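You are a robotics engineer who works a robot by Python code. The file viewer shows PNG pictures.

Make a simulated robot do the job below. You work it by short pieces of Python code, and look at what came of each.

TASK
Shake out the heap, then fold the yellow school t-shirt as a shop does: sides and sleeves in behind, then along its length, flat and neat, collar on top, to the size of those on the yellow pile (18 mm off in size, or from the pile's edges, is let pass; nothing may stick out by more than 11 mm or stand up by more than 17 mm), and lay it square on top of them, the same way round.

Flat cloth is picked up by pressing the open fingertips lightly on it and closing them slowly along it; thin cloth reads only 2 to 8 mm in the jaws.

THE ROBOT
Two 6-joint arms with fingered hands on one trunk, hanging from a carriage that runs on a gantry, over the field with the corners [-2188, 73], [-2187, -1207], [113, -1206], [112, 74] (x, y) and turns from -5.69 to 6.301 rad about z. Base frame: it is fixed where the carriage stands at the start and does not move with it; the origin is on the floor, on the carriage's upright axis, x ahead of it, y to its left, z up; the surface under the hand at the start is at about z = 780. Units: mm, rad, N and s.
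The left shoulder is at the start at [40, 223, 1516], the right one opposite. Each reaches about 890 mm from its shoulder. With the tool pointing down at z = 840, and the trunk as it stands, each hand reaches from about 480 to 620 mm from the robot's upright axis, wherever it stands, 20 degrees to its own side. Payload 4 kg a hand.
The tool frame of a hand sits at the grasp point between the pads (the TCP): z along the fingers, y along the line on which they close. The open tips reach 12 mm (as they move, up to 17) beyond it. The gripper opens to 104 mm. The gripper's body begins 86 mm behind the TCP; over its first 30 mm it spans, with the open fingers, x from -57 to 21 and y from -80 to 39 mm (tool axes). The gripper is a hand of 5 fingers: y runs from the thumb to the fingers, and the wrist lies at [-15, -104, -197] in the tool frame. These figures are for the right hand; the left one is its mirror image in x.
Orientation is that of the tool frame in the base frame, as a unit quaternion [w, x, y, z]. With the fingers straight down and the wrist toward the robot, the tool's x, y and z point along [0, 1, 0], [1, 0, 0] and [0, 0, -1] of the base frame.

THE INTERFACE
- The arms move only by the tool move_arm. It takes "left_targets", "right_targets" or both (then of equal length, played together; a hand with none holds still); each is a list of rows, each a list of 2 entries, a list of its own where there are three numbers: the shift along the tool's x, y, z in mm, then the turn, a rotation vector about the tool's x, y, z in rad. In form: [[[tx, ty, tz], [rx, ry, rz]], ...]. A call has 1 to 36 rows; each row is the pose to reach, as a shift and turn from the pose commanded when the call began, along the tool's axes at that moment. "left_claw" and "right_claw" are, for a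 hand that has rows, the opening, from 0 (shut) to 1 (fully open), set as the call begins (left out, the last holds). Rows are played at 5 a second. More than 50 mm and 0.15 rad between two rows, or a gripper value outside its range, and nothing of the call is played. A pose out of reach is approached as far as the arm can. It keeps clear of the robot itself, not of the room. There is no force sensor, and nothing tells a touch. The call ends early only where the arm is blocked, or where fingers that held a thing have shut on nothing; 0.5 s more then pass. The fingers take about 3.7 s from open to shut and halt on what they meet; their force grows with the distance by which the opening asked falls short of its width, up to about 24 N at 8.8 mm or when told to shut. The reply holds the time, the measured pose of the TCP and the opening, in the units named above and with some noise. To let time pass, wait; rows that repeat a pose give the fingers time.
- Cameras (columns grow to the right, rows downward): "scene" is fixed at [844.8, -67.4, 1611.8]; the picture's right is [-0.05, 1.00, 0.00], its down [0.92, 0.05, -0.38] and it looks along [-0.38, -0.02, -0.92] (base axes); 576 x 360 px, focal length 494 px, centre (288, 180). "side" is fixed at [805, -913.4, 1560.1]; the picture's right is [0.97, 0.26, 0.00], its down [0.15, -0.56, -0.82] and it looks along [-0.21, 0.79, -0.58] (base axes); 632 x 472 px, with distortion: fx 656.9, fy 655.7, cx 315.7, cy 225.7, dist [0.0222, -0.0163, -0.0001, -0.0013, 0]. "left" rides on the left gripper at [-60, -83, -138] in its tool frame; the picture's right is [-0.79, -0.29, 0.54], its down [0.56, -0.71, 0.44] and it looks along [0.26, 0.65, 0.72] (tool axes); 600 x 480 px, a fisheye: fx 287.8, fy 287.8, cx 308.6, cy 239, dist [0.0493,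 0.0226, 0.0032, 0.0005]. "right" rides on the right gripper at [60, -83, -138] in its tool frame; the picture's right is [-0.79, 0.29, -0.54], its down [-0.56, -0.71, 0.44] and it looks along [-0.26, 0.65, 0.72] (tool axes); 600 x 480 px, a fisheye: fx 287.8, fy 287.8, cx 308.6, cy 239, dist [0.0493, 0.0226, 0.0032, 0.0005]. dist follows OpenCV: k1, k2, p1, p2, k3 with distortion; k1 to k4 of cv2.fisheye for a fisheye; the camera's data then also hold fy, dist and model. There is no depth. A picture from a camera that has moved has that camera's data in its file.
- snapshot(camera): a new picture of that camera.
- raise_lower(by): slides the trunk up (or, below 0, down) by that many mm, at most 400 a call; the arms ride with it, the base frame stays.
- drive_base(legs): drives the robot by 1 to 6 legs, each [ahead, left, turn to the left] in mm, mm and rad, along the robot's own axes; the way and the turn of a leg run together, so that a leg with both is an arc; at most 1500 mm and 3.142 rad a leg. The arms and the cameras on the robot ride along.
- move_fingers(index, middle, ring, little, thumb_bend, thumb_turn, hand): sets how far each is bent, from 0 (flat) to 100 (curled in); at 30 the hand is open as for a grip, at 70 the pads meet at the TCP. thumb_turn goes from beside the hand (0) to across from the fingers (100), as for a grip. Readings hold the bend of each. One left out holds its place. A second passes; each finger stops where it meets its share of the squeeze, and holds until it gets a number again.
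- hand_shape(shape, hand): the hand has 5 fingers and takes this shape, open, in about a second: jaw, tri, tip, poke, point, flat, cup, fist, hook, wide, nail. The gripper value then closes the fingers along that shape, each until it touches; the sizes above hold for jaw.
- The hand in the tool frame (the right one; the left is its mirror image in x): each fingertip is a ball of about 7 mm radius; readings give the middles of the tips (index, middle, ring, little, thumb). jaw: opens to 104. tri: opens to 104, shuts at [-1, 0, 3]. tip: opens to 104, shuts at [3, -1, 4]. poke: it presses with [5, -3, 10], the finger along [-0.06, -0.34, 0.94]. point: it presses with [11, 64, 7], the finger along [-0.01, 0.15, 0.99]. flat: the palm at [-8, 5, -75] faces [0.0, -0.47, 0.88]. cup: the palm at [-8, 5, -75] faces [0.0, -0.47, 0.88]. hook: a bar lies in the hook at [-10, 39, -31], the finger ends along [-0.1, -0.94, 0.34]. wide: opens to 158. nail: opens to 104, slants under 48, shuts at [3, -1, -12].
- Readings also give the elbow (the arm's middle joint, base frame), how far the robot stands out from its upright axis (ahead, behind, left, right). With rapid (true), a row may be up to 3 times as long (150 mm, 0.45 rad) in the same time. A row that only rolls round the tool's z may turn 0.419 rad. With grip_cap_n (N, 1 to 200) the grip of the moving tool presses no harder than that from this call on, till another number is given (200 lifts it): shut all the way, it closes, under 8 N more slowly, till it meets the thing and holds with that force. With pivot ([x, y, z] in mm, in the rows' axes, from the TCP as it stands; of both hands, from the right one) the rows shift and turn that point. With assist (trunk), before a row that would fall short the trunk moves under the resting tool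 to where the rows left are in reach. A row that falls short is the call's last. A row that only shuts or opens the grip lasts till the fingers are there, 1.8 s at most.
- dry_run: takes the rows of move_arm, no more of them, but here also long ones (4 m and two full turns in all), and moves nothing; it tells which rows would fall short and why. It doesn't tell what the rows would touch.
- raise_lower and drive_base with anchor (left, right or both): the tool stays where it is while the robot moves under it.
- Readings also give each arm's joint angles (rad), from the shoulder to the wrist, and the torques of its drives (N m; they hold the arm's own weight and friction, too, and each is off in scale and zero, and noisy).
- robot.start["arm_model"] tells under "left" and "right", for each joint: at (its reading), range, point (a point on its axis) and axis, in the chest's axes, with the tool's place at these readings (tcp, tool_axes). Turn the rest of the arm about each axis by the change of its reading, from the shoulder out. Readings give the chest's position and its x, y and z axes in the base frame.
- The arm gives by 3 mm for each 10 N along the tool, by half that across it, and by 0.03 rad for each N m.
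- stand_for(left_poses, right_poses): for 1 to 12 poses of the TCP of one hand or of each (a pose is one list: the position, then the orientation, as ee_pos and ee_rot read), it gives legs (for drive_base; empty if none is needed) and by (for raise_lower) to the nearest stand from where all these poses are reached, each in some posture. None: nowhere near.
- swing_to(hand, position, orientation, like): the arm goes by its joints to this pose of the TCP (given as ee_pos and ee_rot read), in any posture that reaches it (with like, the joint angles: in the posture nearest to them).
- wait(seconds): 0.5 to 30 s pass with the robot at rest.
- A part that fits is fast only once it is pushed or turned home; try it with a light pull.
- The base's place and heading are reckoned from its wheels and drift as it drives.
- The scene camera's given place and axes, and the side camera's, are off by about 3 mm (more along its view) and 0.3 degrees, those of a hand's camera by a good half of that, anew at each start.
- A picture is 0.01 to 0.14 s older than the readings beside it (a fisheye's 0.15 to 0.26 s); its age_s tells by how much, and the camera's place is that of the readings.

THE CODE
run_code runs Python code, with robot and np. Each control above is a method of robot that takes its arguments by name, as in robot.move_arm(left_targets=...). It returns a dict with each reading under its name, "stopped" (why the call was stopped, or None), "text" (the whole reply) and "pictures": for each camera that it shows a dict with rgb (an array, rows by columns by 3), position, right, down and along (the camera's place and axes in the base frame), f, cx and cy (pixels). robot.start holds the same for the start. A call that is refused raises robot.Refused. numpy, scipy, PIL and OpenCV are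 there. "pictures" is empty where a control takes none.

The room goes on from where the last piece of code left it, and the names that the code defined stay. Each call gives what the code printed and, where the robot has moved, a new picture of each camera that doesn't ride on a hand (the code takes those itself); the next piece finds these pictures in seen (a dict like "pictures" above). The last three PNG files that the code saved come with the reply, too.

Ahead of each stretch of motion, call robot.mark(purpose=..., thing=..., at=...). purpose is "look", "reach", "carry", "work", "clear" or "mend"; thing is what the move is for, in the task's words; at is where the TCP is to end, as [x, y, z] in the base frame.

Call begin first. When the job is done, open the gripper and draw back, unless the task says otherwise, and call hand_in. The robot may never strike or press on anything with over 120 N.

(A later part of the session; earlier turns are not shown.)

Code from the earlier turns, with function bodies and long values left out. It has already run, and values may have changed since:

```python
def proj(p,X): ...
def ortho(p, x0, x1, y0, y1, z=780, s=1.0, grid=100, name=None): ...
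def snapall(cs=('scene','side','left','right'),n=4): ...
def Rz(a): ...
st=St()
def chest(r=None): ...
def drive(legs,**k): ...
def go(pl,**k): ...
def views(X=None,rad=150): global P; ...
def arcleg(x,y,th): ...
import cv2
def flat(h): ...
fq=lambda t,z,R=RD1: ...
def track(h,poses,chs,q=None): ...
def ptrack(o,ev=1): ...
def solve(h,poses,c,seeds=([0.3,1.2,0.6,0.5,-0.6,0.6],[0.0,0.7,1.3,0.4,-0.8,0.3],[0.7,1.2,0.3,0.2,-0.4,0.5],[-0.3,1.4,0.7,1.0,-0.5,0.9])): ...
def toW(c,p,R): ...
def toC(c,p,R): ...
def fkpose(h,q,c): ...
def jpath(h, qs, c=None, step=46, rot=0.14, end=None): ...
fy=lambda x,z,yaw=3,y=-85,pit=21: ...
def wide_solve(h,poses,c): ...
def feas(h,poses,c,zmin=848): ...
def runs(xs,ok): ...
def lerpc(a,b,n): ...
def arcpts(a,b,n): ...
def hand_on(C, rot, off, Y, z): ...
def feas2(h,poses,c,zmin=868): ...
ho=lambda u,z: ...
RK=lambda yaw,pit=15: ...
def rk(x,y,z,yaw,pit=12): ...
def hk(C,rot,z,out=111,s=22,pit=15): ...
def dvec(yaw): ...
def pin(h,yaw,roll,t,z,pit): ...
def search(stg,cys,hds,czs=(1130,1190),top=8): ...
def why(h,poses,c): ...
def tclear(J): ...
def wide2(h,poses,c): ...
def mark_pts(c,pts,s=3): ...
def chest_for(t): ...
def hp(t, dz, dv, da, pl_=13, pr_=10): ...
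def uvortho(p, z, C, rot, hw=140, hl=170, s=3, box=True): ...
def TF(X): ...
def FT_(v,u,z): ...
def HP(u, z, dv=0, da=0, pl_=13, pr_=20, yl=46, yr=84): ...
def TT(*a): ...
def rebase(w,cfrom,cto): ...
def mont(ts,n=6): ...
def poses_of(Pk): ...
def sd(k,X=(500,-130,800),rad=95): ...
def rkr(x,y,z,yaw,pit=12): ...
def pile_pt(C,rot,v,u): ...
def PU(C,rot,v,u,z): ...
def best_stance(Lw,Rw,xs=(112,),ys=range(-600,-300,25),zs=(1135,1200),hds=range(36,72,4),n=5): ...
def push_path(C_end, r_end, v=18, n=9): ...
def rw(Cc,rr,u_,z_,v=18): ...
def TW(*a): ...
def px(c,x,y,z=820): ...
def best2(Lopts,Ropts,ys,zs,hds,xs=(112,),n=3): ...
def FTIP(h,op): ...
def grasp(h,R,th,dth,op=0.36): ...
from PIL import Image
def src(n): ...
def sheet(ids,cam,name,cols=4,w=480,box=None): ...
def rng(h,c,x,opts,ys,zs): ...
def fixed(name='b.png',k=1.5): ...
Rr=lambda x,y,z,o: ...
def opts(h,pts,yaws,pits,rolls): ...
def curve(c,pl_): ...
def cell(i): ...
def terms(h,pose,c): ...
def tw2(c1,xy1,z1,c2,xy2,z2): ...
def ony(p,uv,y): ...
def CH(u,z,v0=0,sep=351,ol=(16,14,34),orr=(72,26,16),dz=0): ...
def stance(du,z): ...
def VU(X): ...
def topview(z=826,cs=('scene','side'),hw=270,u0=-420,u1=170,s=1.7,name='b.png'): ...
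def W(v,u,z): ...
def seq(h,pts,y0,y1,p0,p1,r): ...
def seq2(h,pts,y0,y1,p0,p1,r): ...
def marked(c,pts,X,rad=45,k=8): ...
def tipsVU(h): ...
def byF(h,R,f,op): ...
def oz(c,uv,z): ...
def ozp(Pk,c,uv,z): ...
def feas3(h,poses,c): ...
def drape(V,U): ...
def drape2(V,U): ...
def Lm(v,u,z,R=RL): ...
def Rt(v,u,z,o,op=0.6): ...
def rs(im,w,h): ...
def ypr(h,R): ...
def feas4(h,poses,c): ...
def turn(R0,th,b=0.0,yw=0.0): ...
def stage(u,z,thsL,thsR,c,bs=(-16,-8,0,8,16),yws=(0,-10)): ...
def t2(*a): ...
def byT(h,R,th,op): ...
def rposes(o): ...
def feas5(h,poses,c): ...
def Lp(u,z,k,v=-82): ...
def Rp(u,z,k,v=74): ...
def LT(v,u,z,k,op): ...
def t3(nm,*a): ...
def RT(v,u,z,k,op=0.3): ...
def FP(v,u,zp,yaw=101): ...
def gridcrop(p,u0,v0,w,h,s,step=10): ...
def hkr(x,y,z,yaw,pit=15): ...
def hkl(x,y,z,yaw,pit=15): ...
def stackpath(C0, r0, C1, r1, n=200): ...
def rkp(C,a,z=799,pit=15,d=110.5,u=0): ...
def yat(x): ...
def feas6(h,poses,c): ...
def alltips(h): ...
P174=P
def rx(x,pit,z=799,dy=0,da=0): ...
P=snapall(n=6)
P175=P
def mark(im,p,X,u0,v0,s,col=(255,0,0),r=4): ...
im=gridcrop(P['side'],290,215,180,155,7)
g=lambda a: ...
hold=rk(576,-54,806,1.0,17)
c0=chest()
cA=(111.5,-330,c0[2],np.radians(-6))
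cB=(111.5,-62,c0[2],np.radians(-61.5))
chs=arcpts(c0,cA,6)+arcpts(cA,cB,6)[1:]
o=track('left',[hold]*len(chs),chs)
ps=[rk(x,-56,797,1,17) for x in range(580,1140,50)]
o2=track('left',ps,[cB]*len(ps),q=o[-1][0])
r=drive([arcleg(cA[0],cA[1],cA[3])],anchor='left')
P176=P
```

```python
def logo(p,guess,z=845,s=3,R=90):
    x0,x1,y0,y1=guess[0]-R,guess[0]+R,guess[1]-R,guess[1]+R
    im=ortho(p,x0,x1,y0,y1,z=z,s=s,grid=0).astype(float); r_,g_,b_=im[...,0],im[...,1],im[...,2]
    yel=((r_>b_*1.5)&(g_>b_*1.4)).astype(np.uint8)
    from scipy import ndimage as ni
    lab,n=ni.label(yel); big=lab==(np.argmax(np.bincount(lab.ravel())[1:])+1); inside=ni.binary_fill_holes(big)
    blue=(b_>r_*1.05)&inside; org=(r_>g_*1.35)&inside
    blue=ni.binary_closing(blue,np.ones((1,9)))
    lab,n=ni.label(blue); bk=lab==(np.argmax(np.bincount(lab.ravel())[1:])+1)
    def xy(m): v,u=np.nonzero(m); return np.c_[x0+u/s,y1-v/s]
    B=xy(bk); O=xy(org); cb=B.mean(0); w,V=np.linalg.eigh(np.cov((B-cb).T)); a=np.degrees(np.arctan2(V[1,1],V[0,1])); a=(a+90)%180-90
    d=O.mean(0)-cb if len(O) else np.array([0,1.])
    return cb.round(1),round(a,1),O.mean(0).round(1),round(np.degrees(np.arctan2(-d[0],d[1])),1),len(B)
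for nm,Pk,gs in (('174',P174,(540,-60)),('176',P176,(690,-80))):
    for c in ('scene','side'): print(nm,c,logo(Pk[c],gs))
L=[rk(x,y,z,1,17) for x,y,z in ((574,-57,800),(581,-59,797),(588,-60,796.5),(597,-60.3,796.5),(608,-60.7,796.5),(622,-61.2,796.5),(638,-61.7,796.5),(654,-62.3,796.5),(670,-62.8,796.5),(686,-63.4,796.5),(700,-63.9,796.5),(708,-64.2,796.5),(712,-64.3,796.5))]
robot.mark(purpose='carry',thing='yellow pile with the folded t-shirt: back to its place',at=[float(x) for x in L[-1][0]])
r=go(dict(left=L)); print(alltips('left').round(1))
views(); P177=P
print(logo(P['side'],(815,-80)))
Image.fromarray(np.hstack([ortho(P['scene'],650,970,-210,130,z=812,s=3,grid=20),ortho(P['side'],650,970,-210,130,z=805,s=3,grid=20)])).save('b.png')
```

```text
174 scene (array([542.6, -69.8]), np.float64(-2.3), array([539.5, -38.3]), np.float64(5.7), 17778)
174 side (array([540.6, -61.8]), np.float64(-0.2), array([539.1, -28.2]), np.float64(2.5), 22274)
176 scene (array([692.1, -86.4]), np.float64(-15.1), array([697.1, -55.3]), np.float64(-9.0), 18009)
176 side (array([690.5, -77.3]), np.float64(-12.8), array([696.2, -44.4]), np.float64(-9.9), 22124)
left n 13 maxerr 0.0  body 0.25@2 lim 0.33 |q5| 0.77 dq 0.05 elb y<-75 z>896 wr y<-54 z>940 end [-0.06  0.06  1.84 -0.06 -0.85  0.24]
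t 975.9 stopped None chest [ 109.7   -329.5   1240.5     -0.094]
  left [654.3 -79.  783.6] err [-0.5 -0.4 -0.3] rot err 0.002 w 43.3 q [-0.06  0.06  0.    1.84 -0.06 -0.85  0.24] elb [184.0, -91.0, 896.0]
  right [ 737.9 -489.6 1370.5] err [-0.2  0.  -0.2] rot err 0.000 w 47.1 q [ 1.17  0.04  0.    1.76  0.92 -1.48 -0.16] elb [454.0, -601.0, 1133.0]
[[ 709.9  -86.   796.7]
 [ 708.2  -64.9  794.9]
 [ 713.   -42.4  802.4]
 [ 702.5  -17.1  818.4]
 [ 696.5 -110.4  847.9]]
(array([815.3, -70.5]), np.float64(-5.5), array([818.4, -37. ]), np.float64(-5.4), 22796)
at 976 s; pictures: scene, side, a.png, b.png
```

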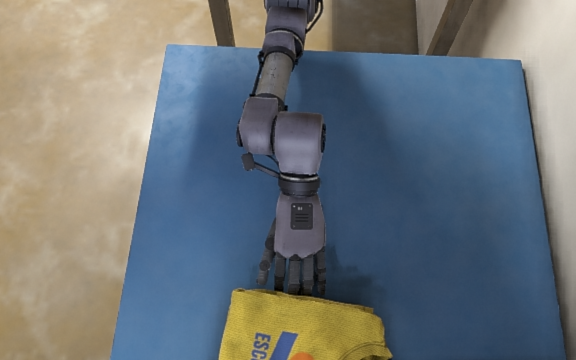

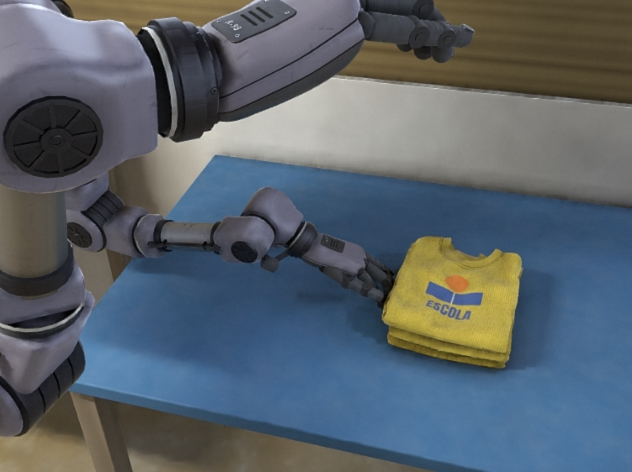

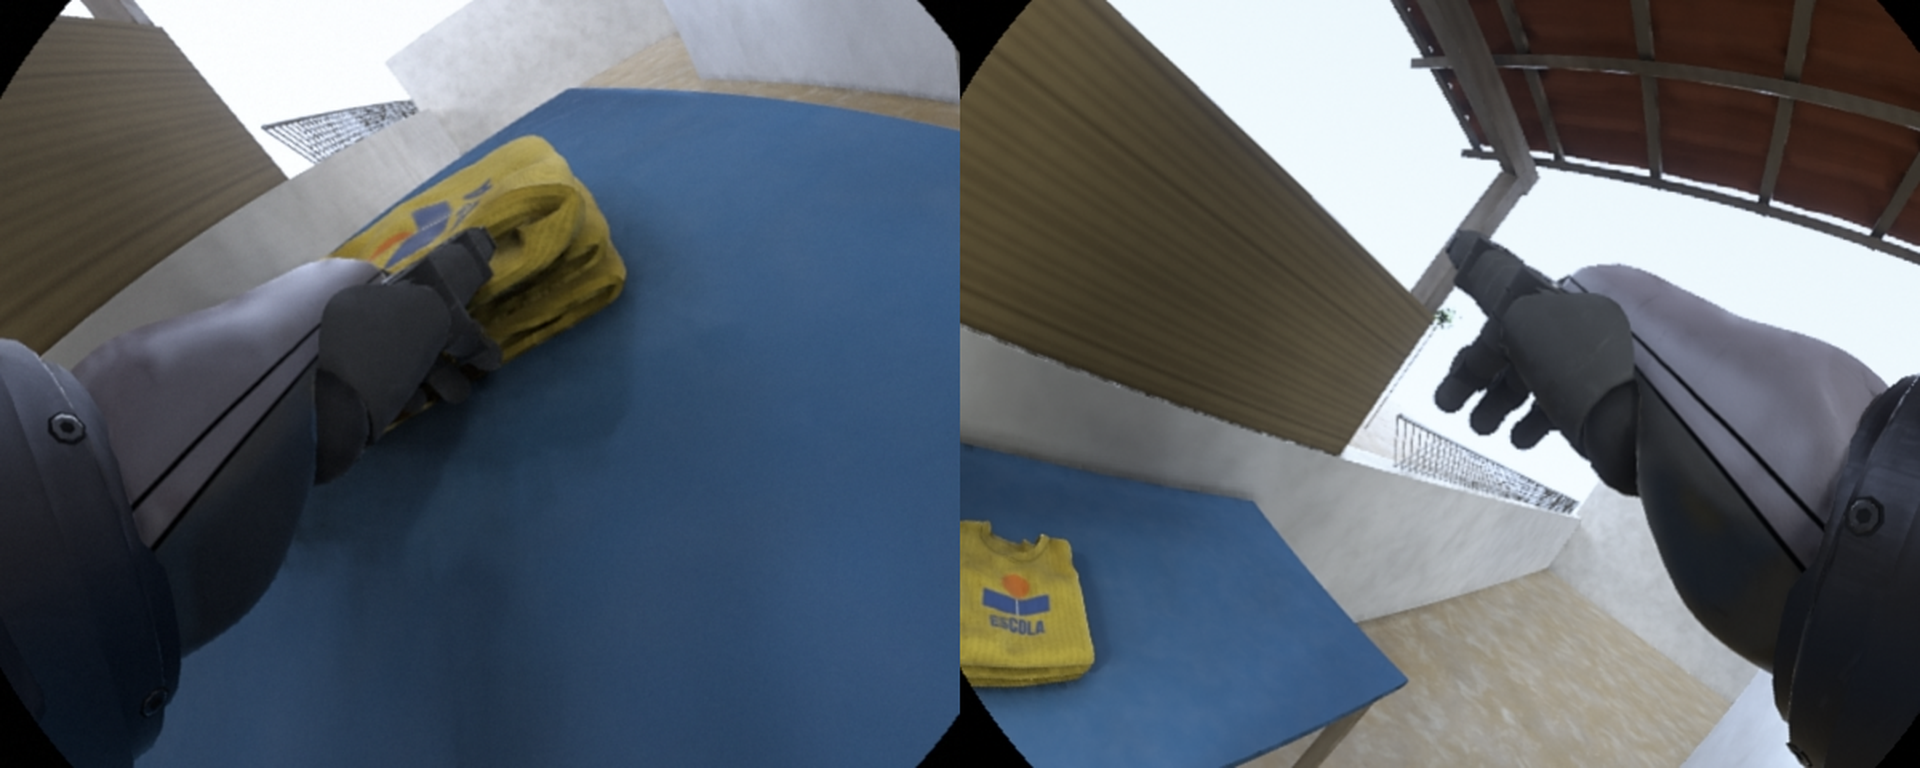

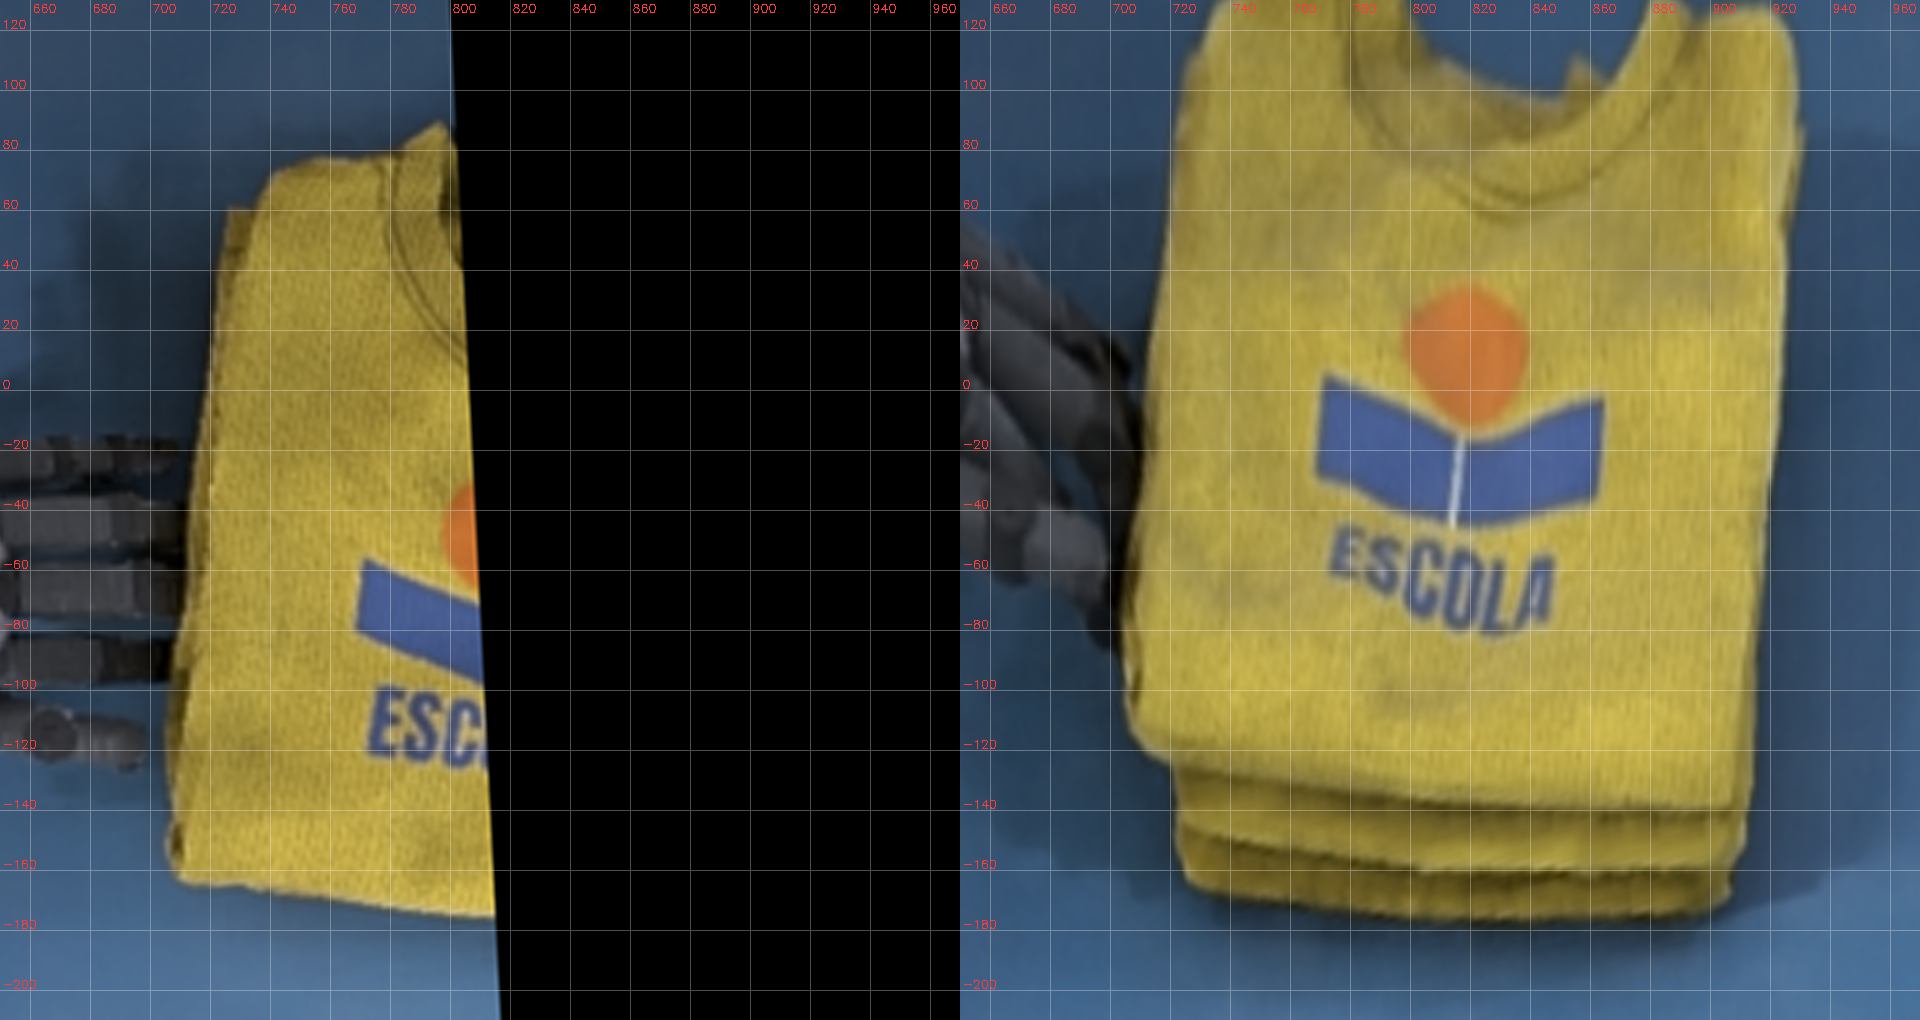

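```python
def nearedge(p,xg,yg,z=784,s=4,show=None):
    x0,x1,y0,y1=xg-50,xg+70,yg-150,yg+110
    im=ortho(p,x0,x1,y0,y1,z=z,s=s,grid=0).astype(float); d=im[...,0]-im[...,2]
    d=cv2.GaussianBlur(d,(0,0),2); m=d>2
    pts=[]
    for row in range(0,im.shape[0],4):
        k=np.nonzero(m[row]&(d[row]>2)&np.roll(d[row]>12,-14))[0]
        k=k[k<im.shape[1]-15]
        if len(k): pts.append((x0+k[0]/s,y1-row/s))
    pts=np.array(pts); return pts
def edgefit(pts,ylo,yhi):
    q=pts[(pts[:,1]>ylo)&(pts[:,1]<yhi)]
    for it in range(4):
        c=np.polyfit(q[:,1],q[:,0],1); e=q[:,0]-np.polyval(c,q[:,1]); q=q[np.abs(e)<max(1.0,2*e.std())]
    return c
for nm,Pk,xg,yg in (('175',P175,600,-55),('176',P176,600,-55),('177',P177,725,-45)):
    pts=nearedge(Pk['left'],xg,yg); c=edgefit(pts,yg-75,yg-10); e=pts[:,0]-np.polyval(c,pts[:,1]); yc=pts[(e>12)&(pts[:,1]<yg-60),1].max()
    print(nm,'rot %.1f'%-np.degrees(np.arctan(c[0])),'x at',yg,'%.1f'%np.polyval(c,yg),'corner y %.1f'%yc)
robot.mark(purpose='carry',thing='yellow pile with the folded t-shirt: back to its place',at=[780,-60,784])
r=go(dict(left=[rk(705,-63,799,0.5,17),rk(699,-54,803,-0.5,17),rk(698,-45,805,-1,17)]))
cB=(111.5,-62,1240.5,np.radians(-61.5))
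r=drive([arcleg(cB[0],cB[1],cB[3])],anchor='left')
print(alltips('left').round(1)); print(r['left_bend'])
views(); P178=P
print(logo(P['side'],(815,-80)))
pts=nearedge(P['left'],725,-45); c=edgefit(pts,-120,-55); e=pts[:,0]-np.polyval(c,pts[:,1]); print('rot %.1f'%-np.degrees(np.arctan(c[0])),'%.1f'%np.polyval(c,-45),pts[(e>12)&(pts[:,1]<-105),1].max())
Image.fromarray(np.hstack([g(ortho(Pk['left'],670,830,-200,100,z=784,s=4,grid=20)) for Pk in (P177,P178)])).save('b.png')
```

```text
175 rot -9.1 x at -55 606.7 corner y -155.0
176 rot -9.2 x at -55 604.7 corner y -153.0
177 rot -32.1 x at -45 764.2 corner y -128.0
left n 3 maxerr 0.0  body 0.27@0 lim 0.48 |q5| 0.86 dq 0.05 elb y<-54 z>896 wr y<-34 z>943 end [-0.11  0.17  1.91  0.04 -0.86  0.25]
t 976.9 stopped None chest [ 109.7   -329.2   1240.5     -0.094]
  left [639.5 -56.8 792.5] err [-0.8  0.5  0.1] rot err 0.003 w 42.9 q [-0.11  0.16  0.    1.92  0.04 -0.86  0.25] elb [169.0, -55.0, 900.0]
  right [ 737.9 -489.4 1370.6] err [-0.2  0.2 -0.1] rot err 0.000 w 47.1 q [ 1.17  0.04  0.    1.76  0.92 -1.48 -0.16] elb [454.0, -601.0, 1133.0]
t 985.3 stopped None chest [ 109.6    -62.5   1240.5     -1.056]
  left [637.8 -48.8 792.5] err [0. 0. 0.] rot err 0.000 w 42.9 q [-0.78  0.44  0.    2.15 -0.66 -1.2   1.69] elb [355.0, 255.0, 997.0]
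  right [ 337.6 -669.5 1370.5] err [0. 0. 0.] rot err 0.000 w 47.1 q [ 1.17  0.04  0.    1.76  0.92 -1.48 -0.16] elb [84.0, -500.0, 1133.0]
[[693.  -56.8 807.4]
 [692.  -35.9 803.8]
 [696.6 -14.2 807.9]
 [687.4  12.  827.2]
 [679.2 -81.1 856.9]]
[31.0, 33.0, 28.0, 21.0, 74.0, 0.0]
(array([815.2, -70.5]), np.float64(-5.5), array([818.4, -37. ]), np.float64(-5.3), 22715)
rot -1.8 728.2 -158.0
at 985 s; pictures: scene, side, a.png, b.png
```

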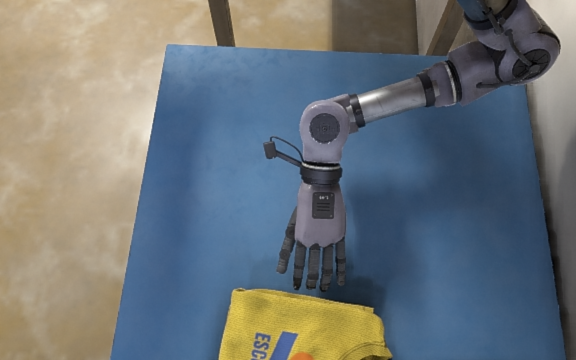

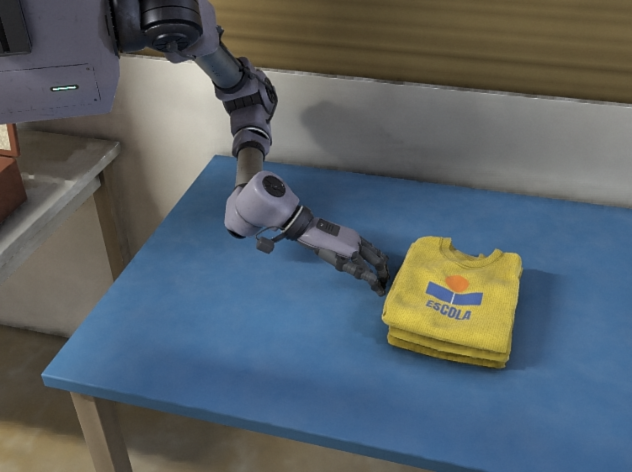

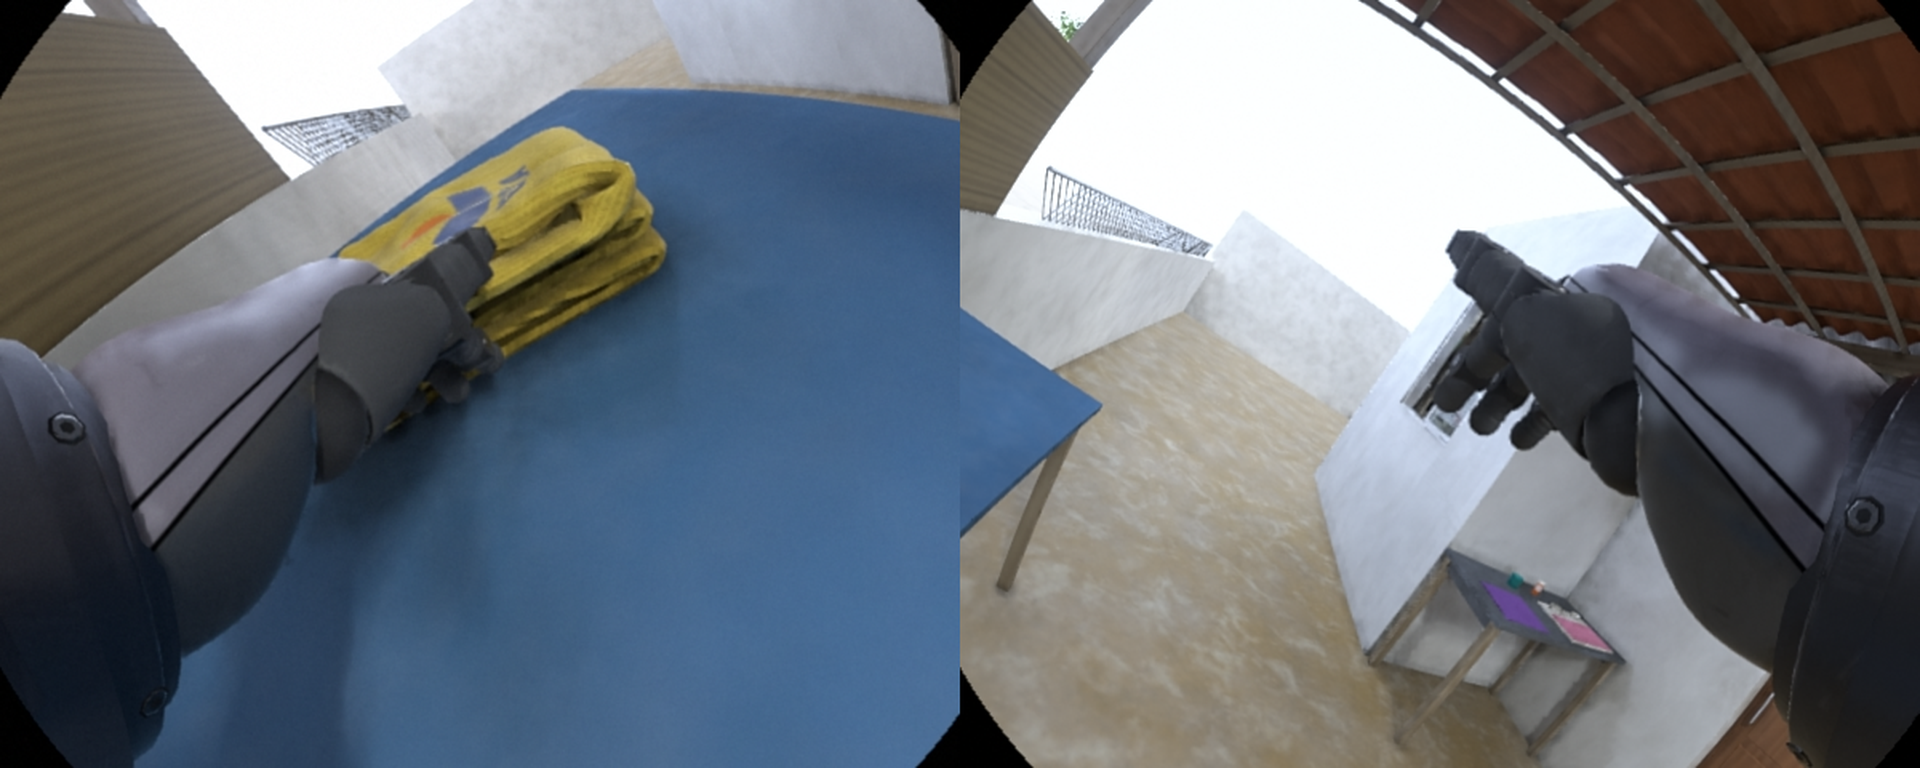

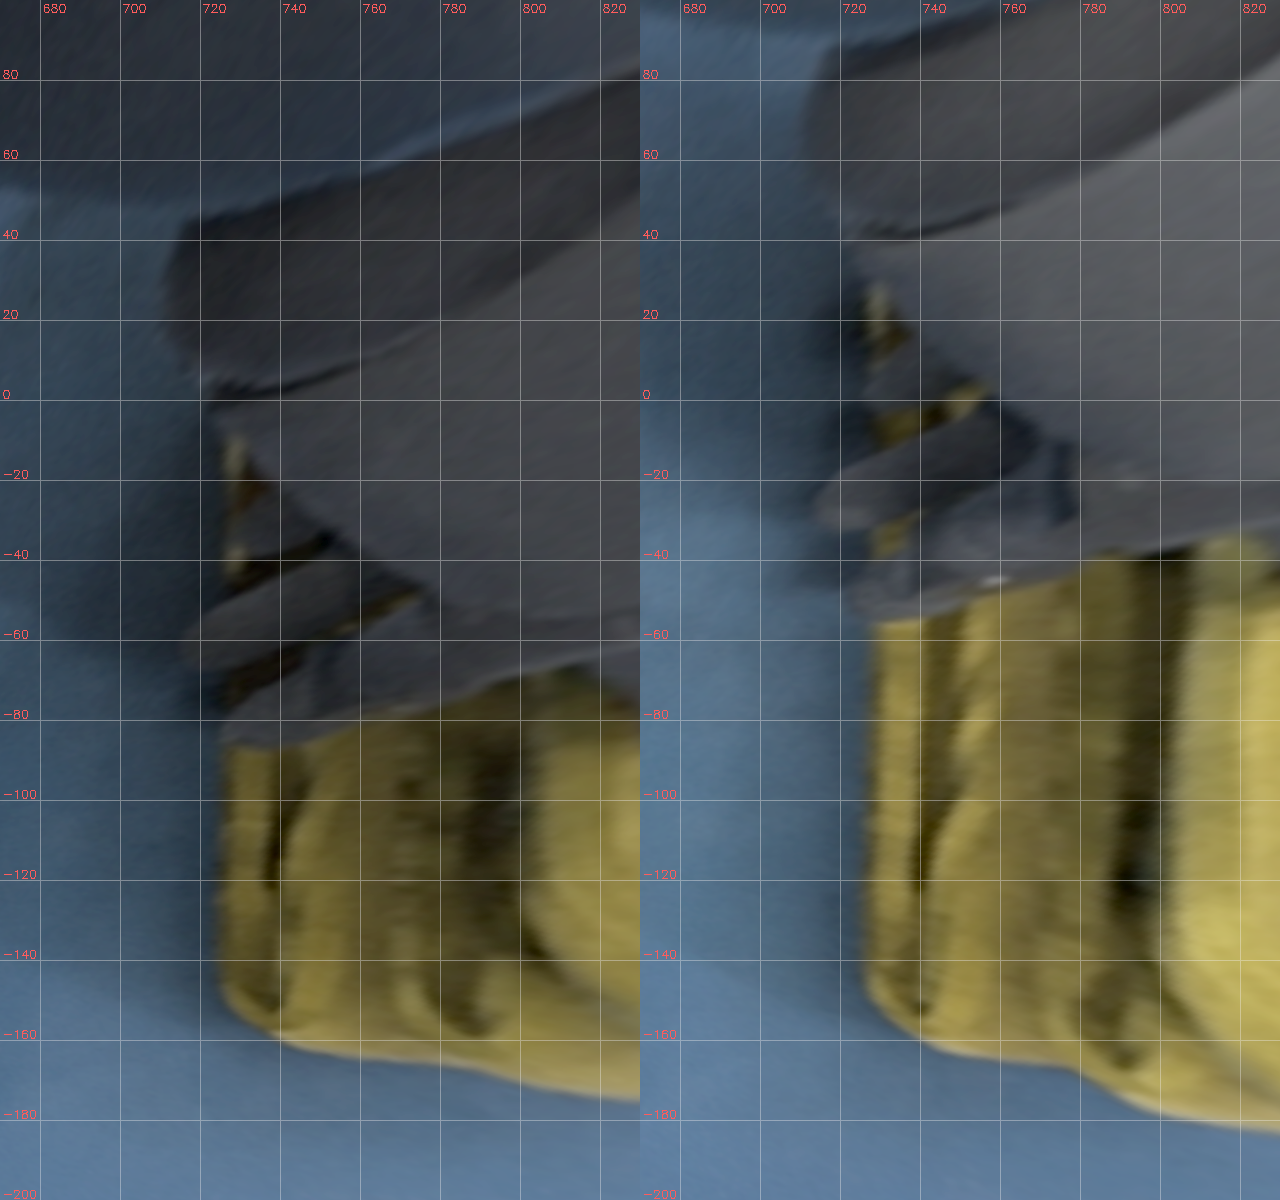

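```python
def stackpose(Pk,guess):
    pts=nearedge(Pk['left'],guess[0]-90,guess[1]); 
    ymax=alltips('left')[0,1]-8
    c=edgefit(pts,guess[1]-80,min(ymax,guess[1]-10)); e=pts[:,0]-np.polyval(c,pts[:,1]); yc=pts[(e>12)&(pts[:,1]<guess[1]-70),1].max()
    a=-np.degrees(np.arctan(c[0])); K=np.array([np.polyval(c,yc),yc])
    return K,a
K0,a0=stackpose(P178,(817,-44)); OFF=(Rz(-np.radians(a0))@np.r_[np.array([817.2,-43.8])-K0,0])[:2]; print(K0,a0,OFF)
def centre(Pk,guess):
    K,a=stackpose(Pk,guess); C=K+(Rz(np.radians(a))@np.r_[OFF,0])[:2]; print('left cam: centre',C.round(1),'near-edge rot %.1f'%a); return C,a
def pushrows(p0,p1,yaw0,yaw1,pit0,pit1,z=796.5,step=16):
    p0=np.array(p0,float);p1=np.array(p1,float); Lg=np.linalg.norm(p1-p0); n=int(np.ceil(Lg/step))+1
    w=np.ones(n); w[0]=w[-1]=0.5; t=np.cumsum(w)/w.sum()
    return [rk(*(p0+(p1-p0)*k),z,yaw0+(yaw1-yaw0)*k,pit0+(pit1-pit0)*k) for k in t]
L=[rk(701,-43,799,0,17),rk(708,-44,796.5,0,17)]+pushrows((708,-44),(860,-55),0,0,17,17)
robot.mark(purpose='carry',thing='yellow pile with the folded t-shirt: back to its place',at=[float(x) for x in L[-1][0]])
r=go(dict(left=L)); print(alltips('left').round(1))
views(); P179=P
lg=logo(P['side'],(965,-85)); print(lg); rr=lg[1]+1.5; print('side: centre',lg[0]+(Rz(np.radians(rr-1.3))@np.array([-0.6,26.8,0]))[:2],'far-edge rot',rr)
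centre(P,(966,-55))
Image.fromarray(np.hstack([g(ortho(P['left'],820,980,-210,130,z=784,s=3,grid=20)),ortho(P['side'],800,1120,-210,130,z=805,s=3,grid=20)])).save('b.png')
```

```text
[ 724.539 -158.   ] -1.8494986783422156 [ 88.927 117.131]
left n 13 maxerr 0.0  body 0.61@0 lim 0.39 |q5| 1.08 dq 0.05 elb y<245 z>987 wr y<-36 z>940 end [-0.53  0.82  1.8  -0.3  -1.08  1.79]
t 988.3 stopped None chest [ 109.3    -62.7   1240.5     -1.056]
  left [802.4 -68.6 783.5] err [-0.2 -0.3 -0.4] rot err 0.003 w 41.8 q [-0.53  0.82  0.    1.8  -0.3  -1.08  1.78] elb [496.0, 217.0, 1022.0]
  right [ 337.3 -669.6 1370.6] err [-0.3 -0.1  0.1] rot err 0.000 w 47.1 q [ 1.17  0.04  0.    1.76  0.92 -1.48 -0.16] elb [84.0, -500.0, 1133.0]
[[ 860.7  -75.6  800. ]
 [ 856.6  -55.3  794.7]
 [ 857.2  -35.   795.4]
 [ 851.6   -7.4  818.1]
 [ 844.2 -100.5  847.8]]
(array([963.5, -83.8]), np.float64(-8.8), array([969.5, -50.6]), np.float64(-10.2), 23149)
side: centre [966.914 -57.212] far-edge rot -7.300000000000001
left cam: centre [964.  -58.8] near-edge rot -5.4
at 988 s; pictures: scene, side, a.png, b.png
```

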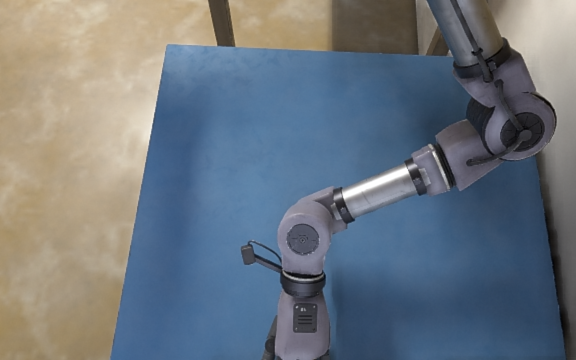

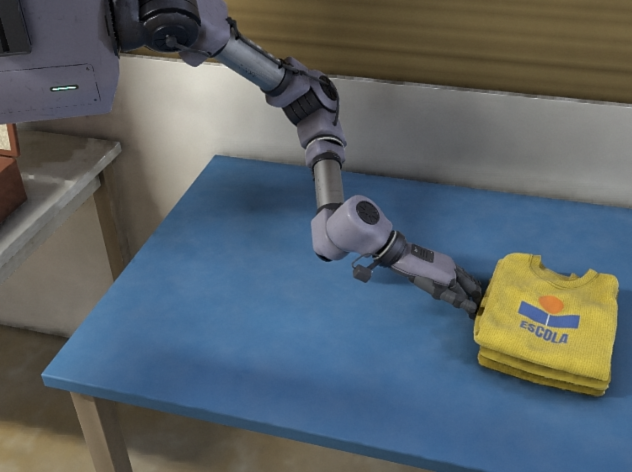

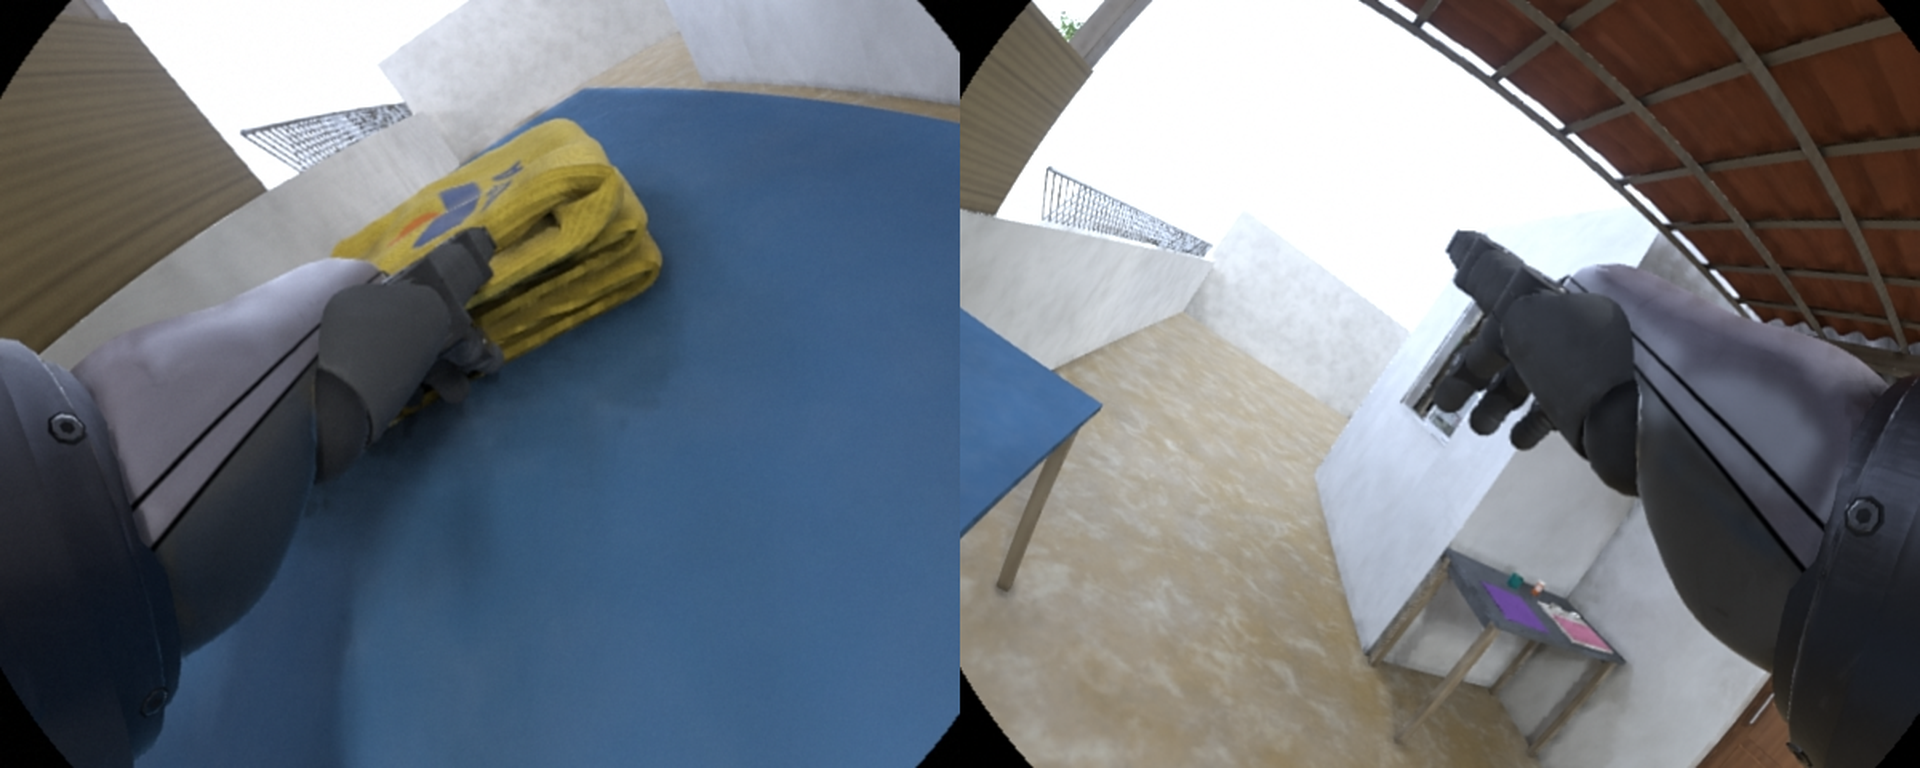

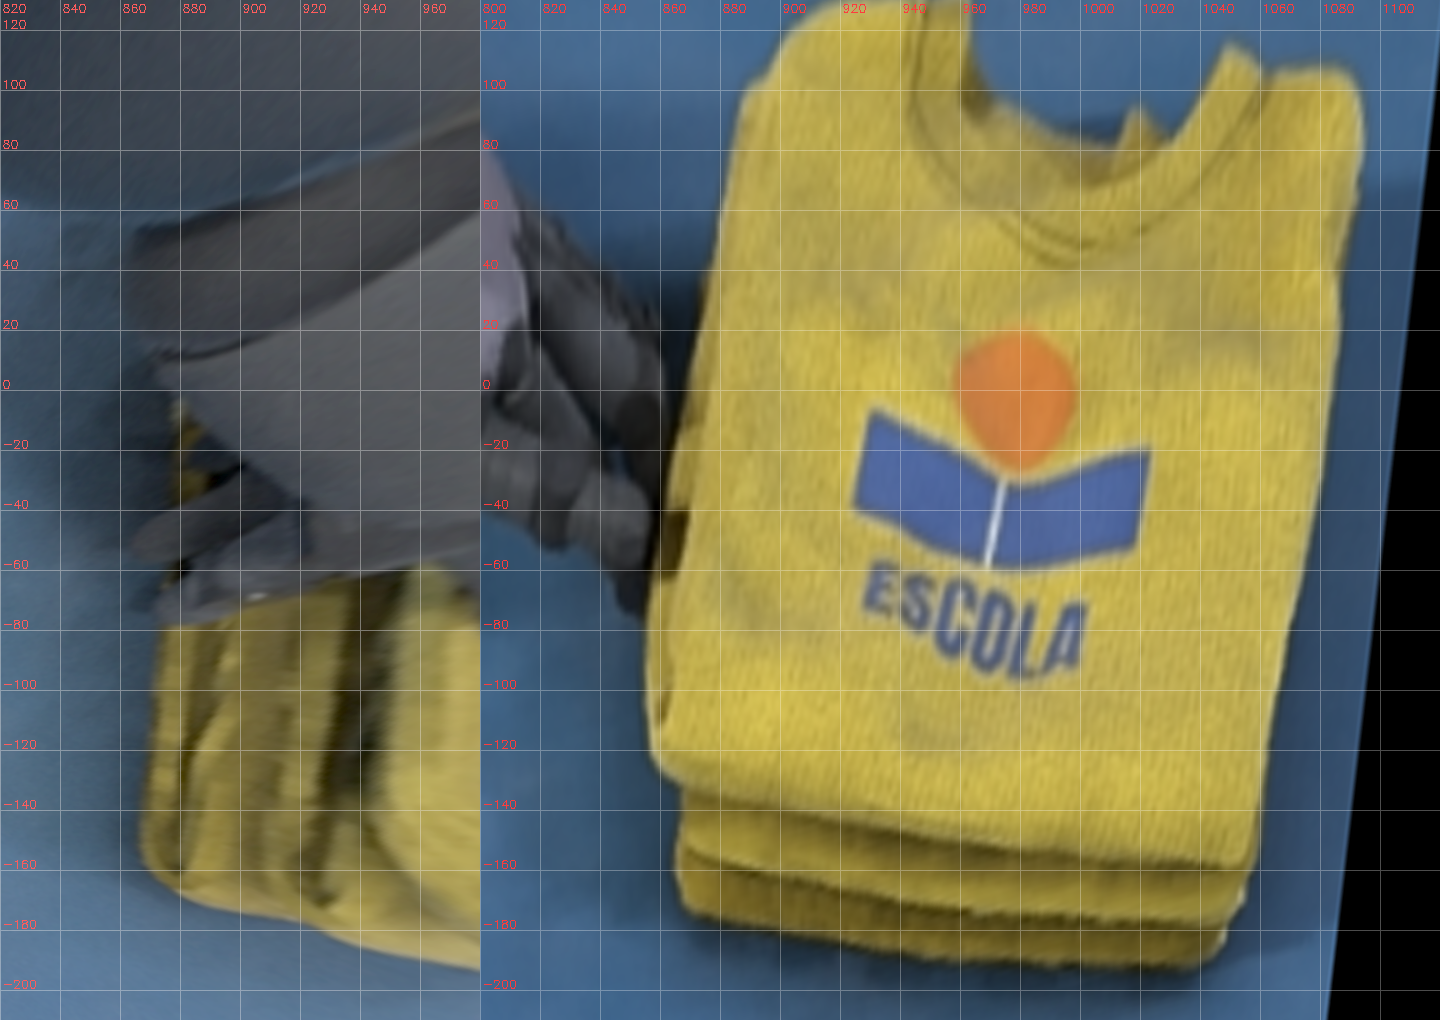

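```python
L=pushrows((860,-55),(1000,-66),0,2.2,17,17)
robot.mark(purpose='carry',thing='yellow pile with the folded t-shirt: back to its place',at=[float(x) for x in L[-1][0]])
r=go(dict(left=L)); print(alltips('left').round(1))
views(); P180=P
centre(P,(1105,-67))
Image.fromarray(np.hstack([g(ortho(P['left'],960,1120,-220,120,z=784,s=3,grid=20)),ortho(P['side'],900,1220,-220,120,z=805,s=3,grid=20)])).save('b.png')
for x in (1080,1100,1110,1120): print(x,terms('left',rk(x,-74,797,2,17),chest()))
```

```text
left n 10 maxerr 0.0  body 0.98@9 lim 0.63 |q5| 0.85 dq 0.07 elb y<214 z>996 wr y<-49 z>940 end [-0.09  0.79  1.29 -0.15 -0.85  1.48]
t 990.8 stopped None chest [ 109.4    -62.6   1240.6     -1.056]
  left [942.3 -81.5 783.7] err [-0.8 -0.  -0.2] rot err 0.006 w 43.3 q [-0.09  0.79  0.    1.3  -0.15 -0.86  1.48] elb [540.0, 125.0, 996.0]
  right [ 337.4 -669.5 1370.6] err [-0.2  0.   0.1] rot err 0.000 w 47.1 q [ 1.17  0.04  0.    1.76  0.92 -1.48 -0.16] elb [84.0, -500.0, 1133.0]
[[ 996.1  -86.8  796.1]
 [ 995.9  -66.2  794.8]
 [ 998.4  -43.7  799.6]
 [ 989.2  -18.6  818.4]
 [ 985.7 -112.6  847.7]]
left cam: centre [1105.1  -63.2] near-edge rot -1.5
1080 m 0.36 lim 0.77 body 0.93 q [ 0.3   0.73  0.8  -0.15 -0.61  1.23] elb [ 574   34 1004] wr [864 -74 941]
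1100 m 0.26 lim 0.56 body 0.95 q [ 0.44  0.71  0.6  -0.18 -0.51  1.17] elb [ 588    2 1018] wr [884 -74 941]
1110 m 0.14 lim 0.40 body 0.98 q [ 0.55  0.7   0.44 -0.22 -0.43  1.14] elb [ 597  -20 1033] wr [894 -74 941]
1120 m -1.00 lim 0.14 body 1.03 q [ 0.71  0.69  0.18 -0.35 -0.29  1.17] elb [ 611  -50 1060] wr [901 -75 941]
at 991 s; pictures: scene, side, a.png, b.png
```

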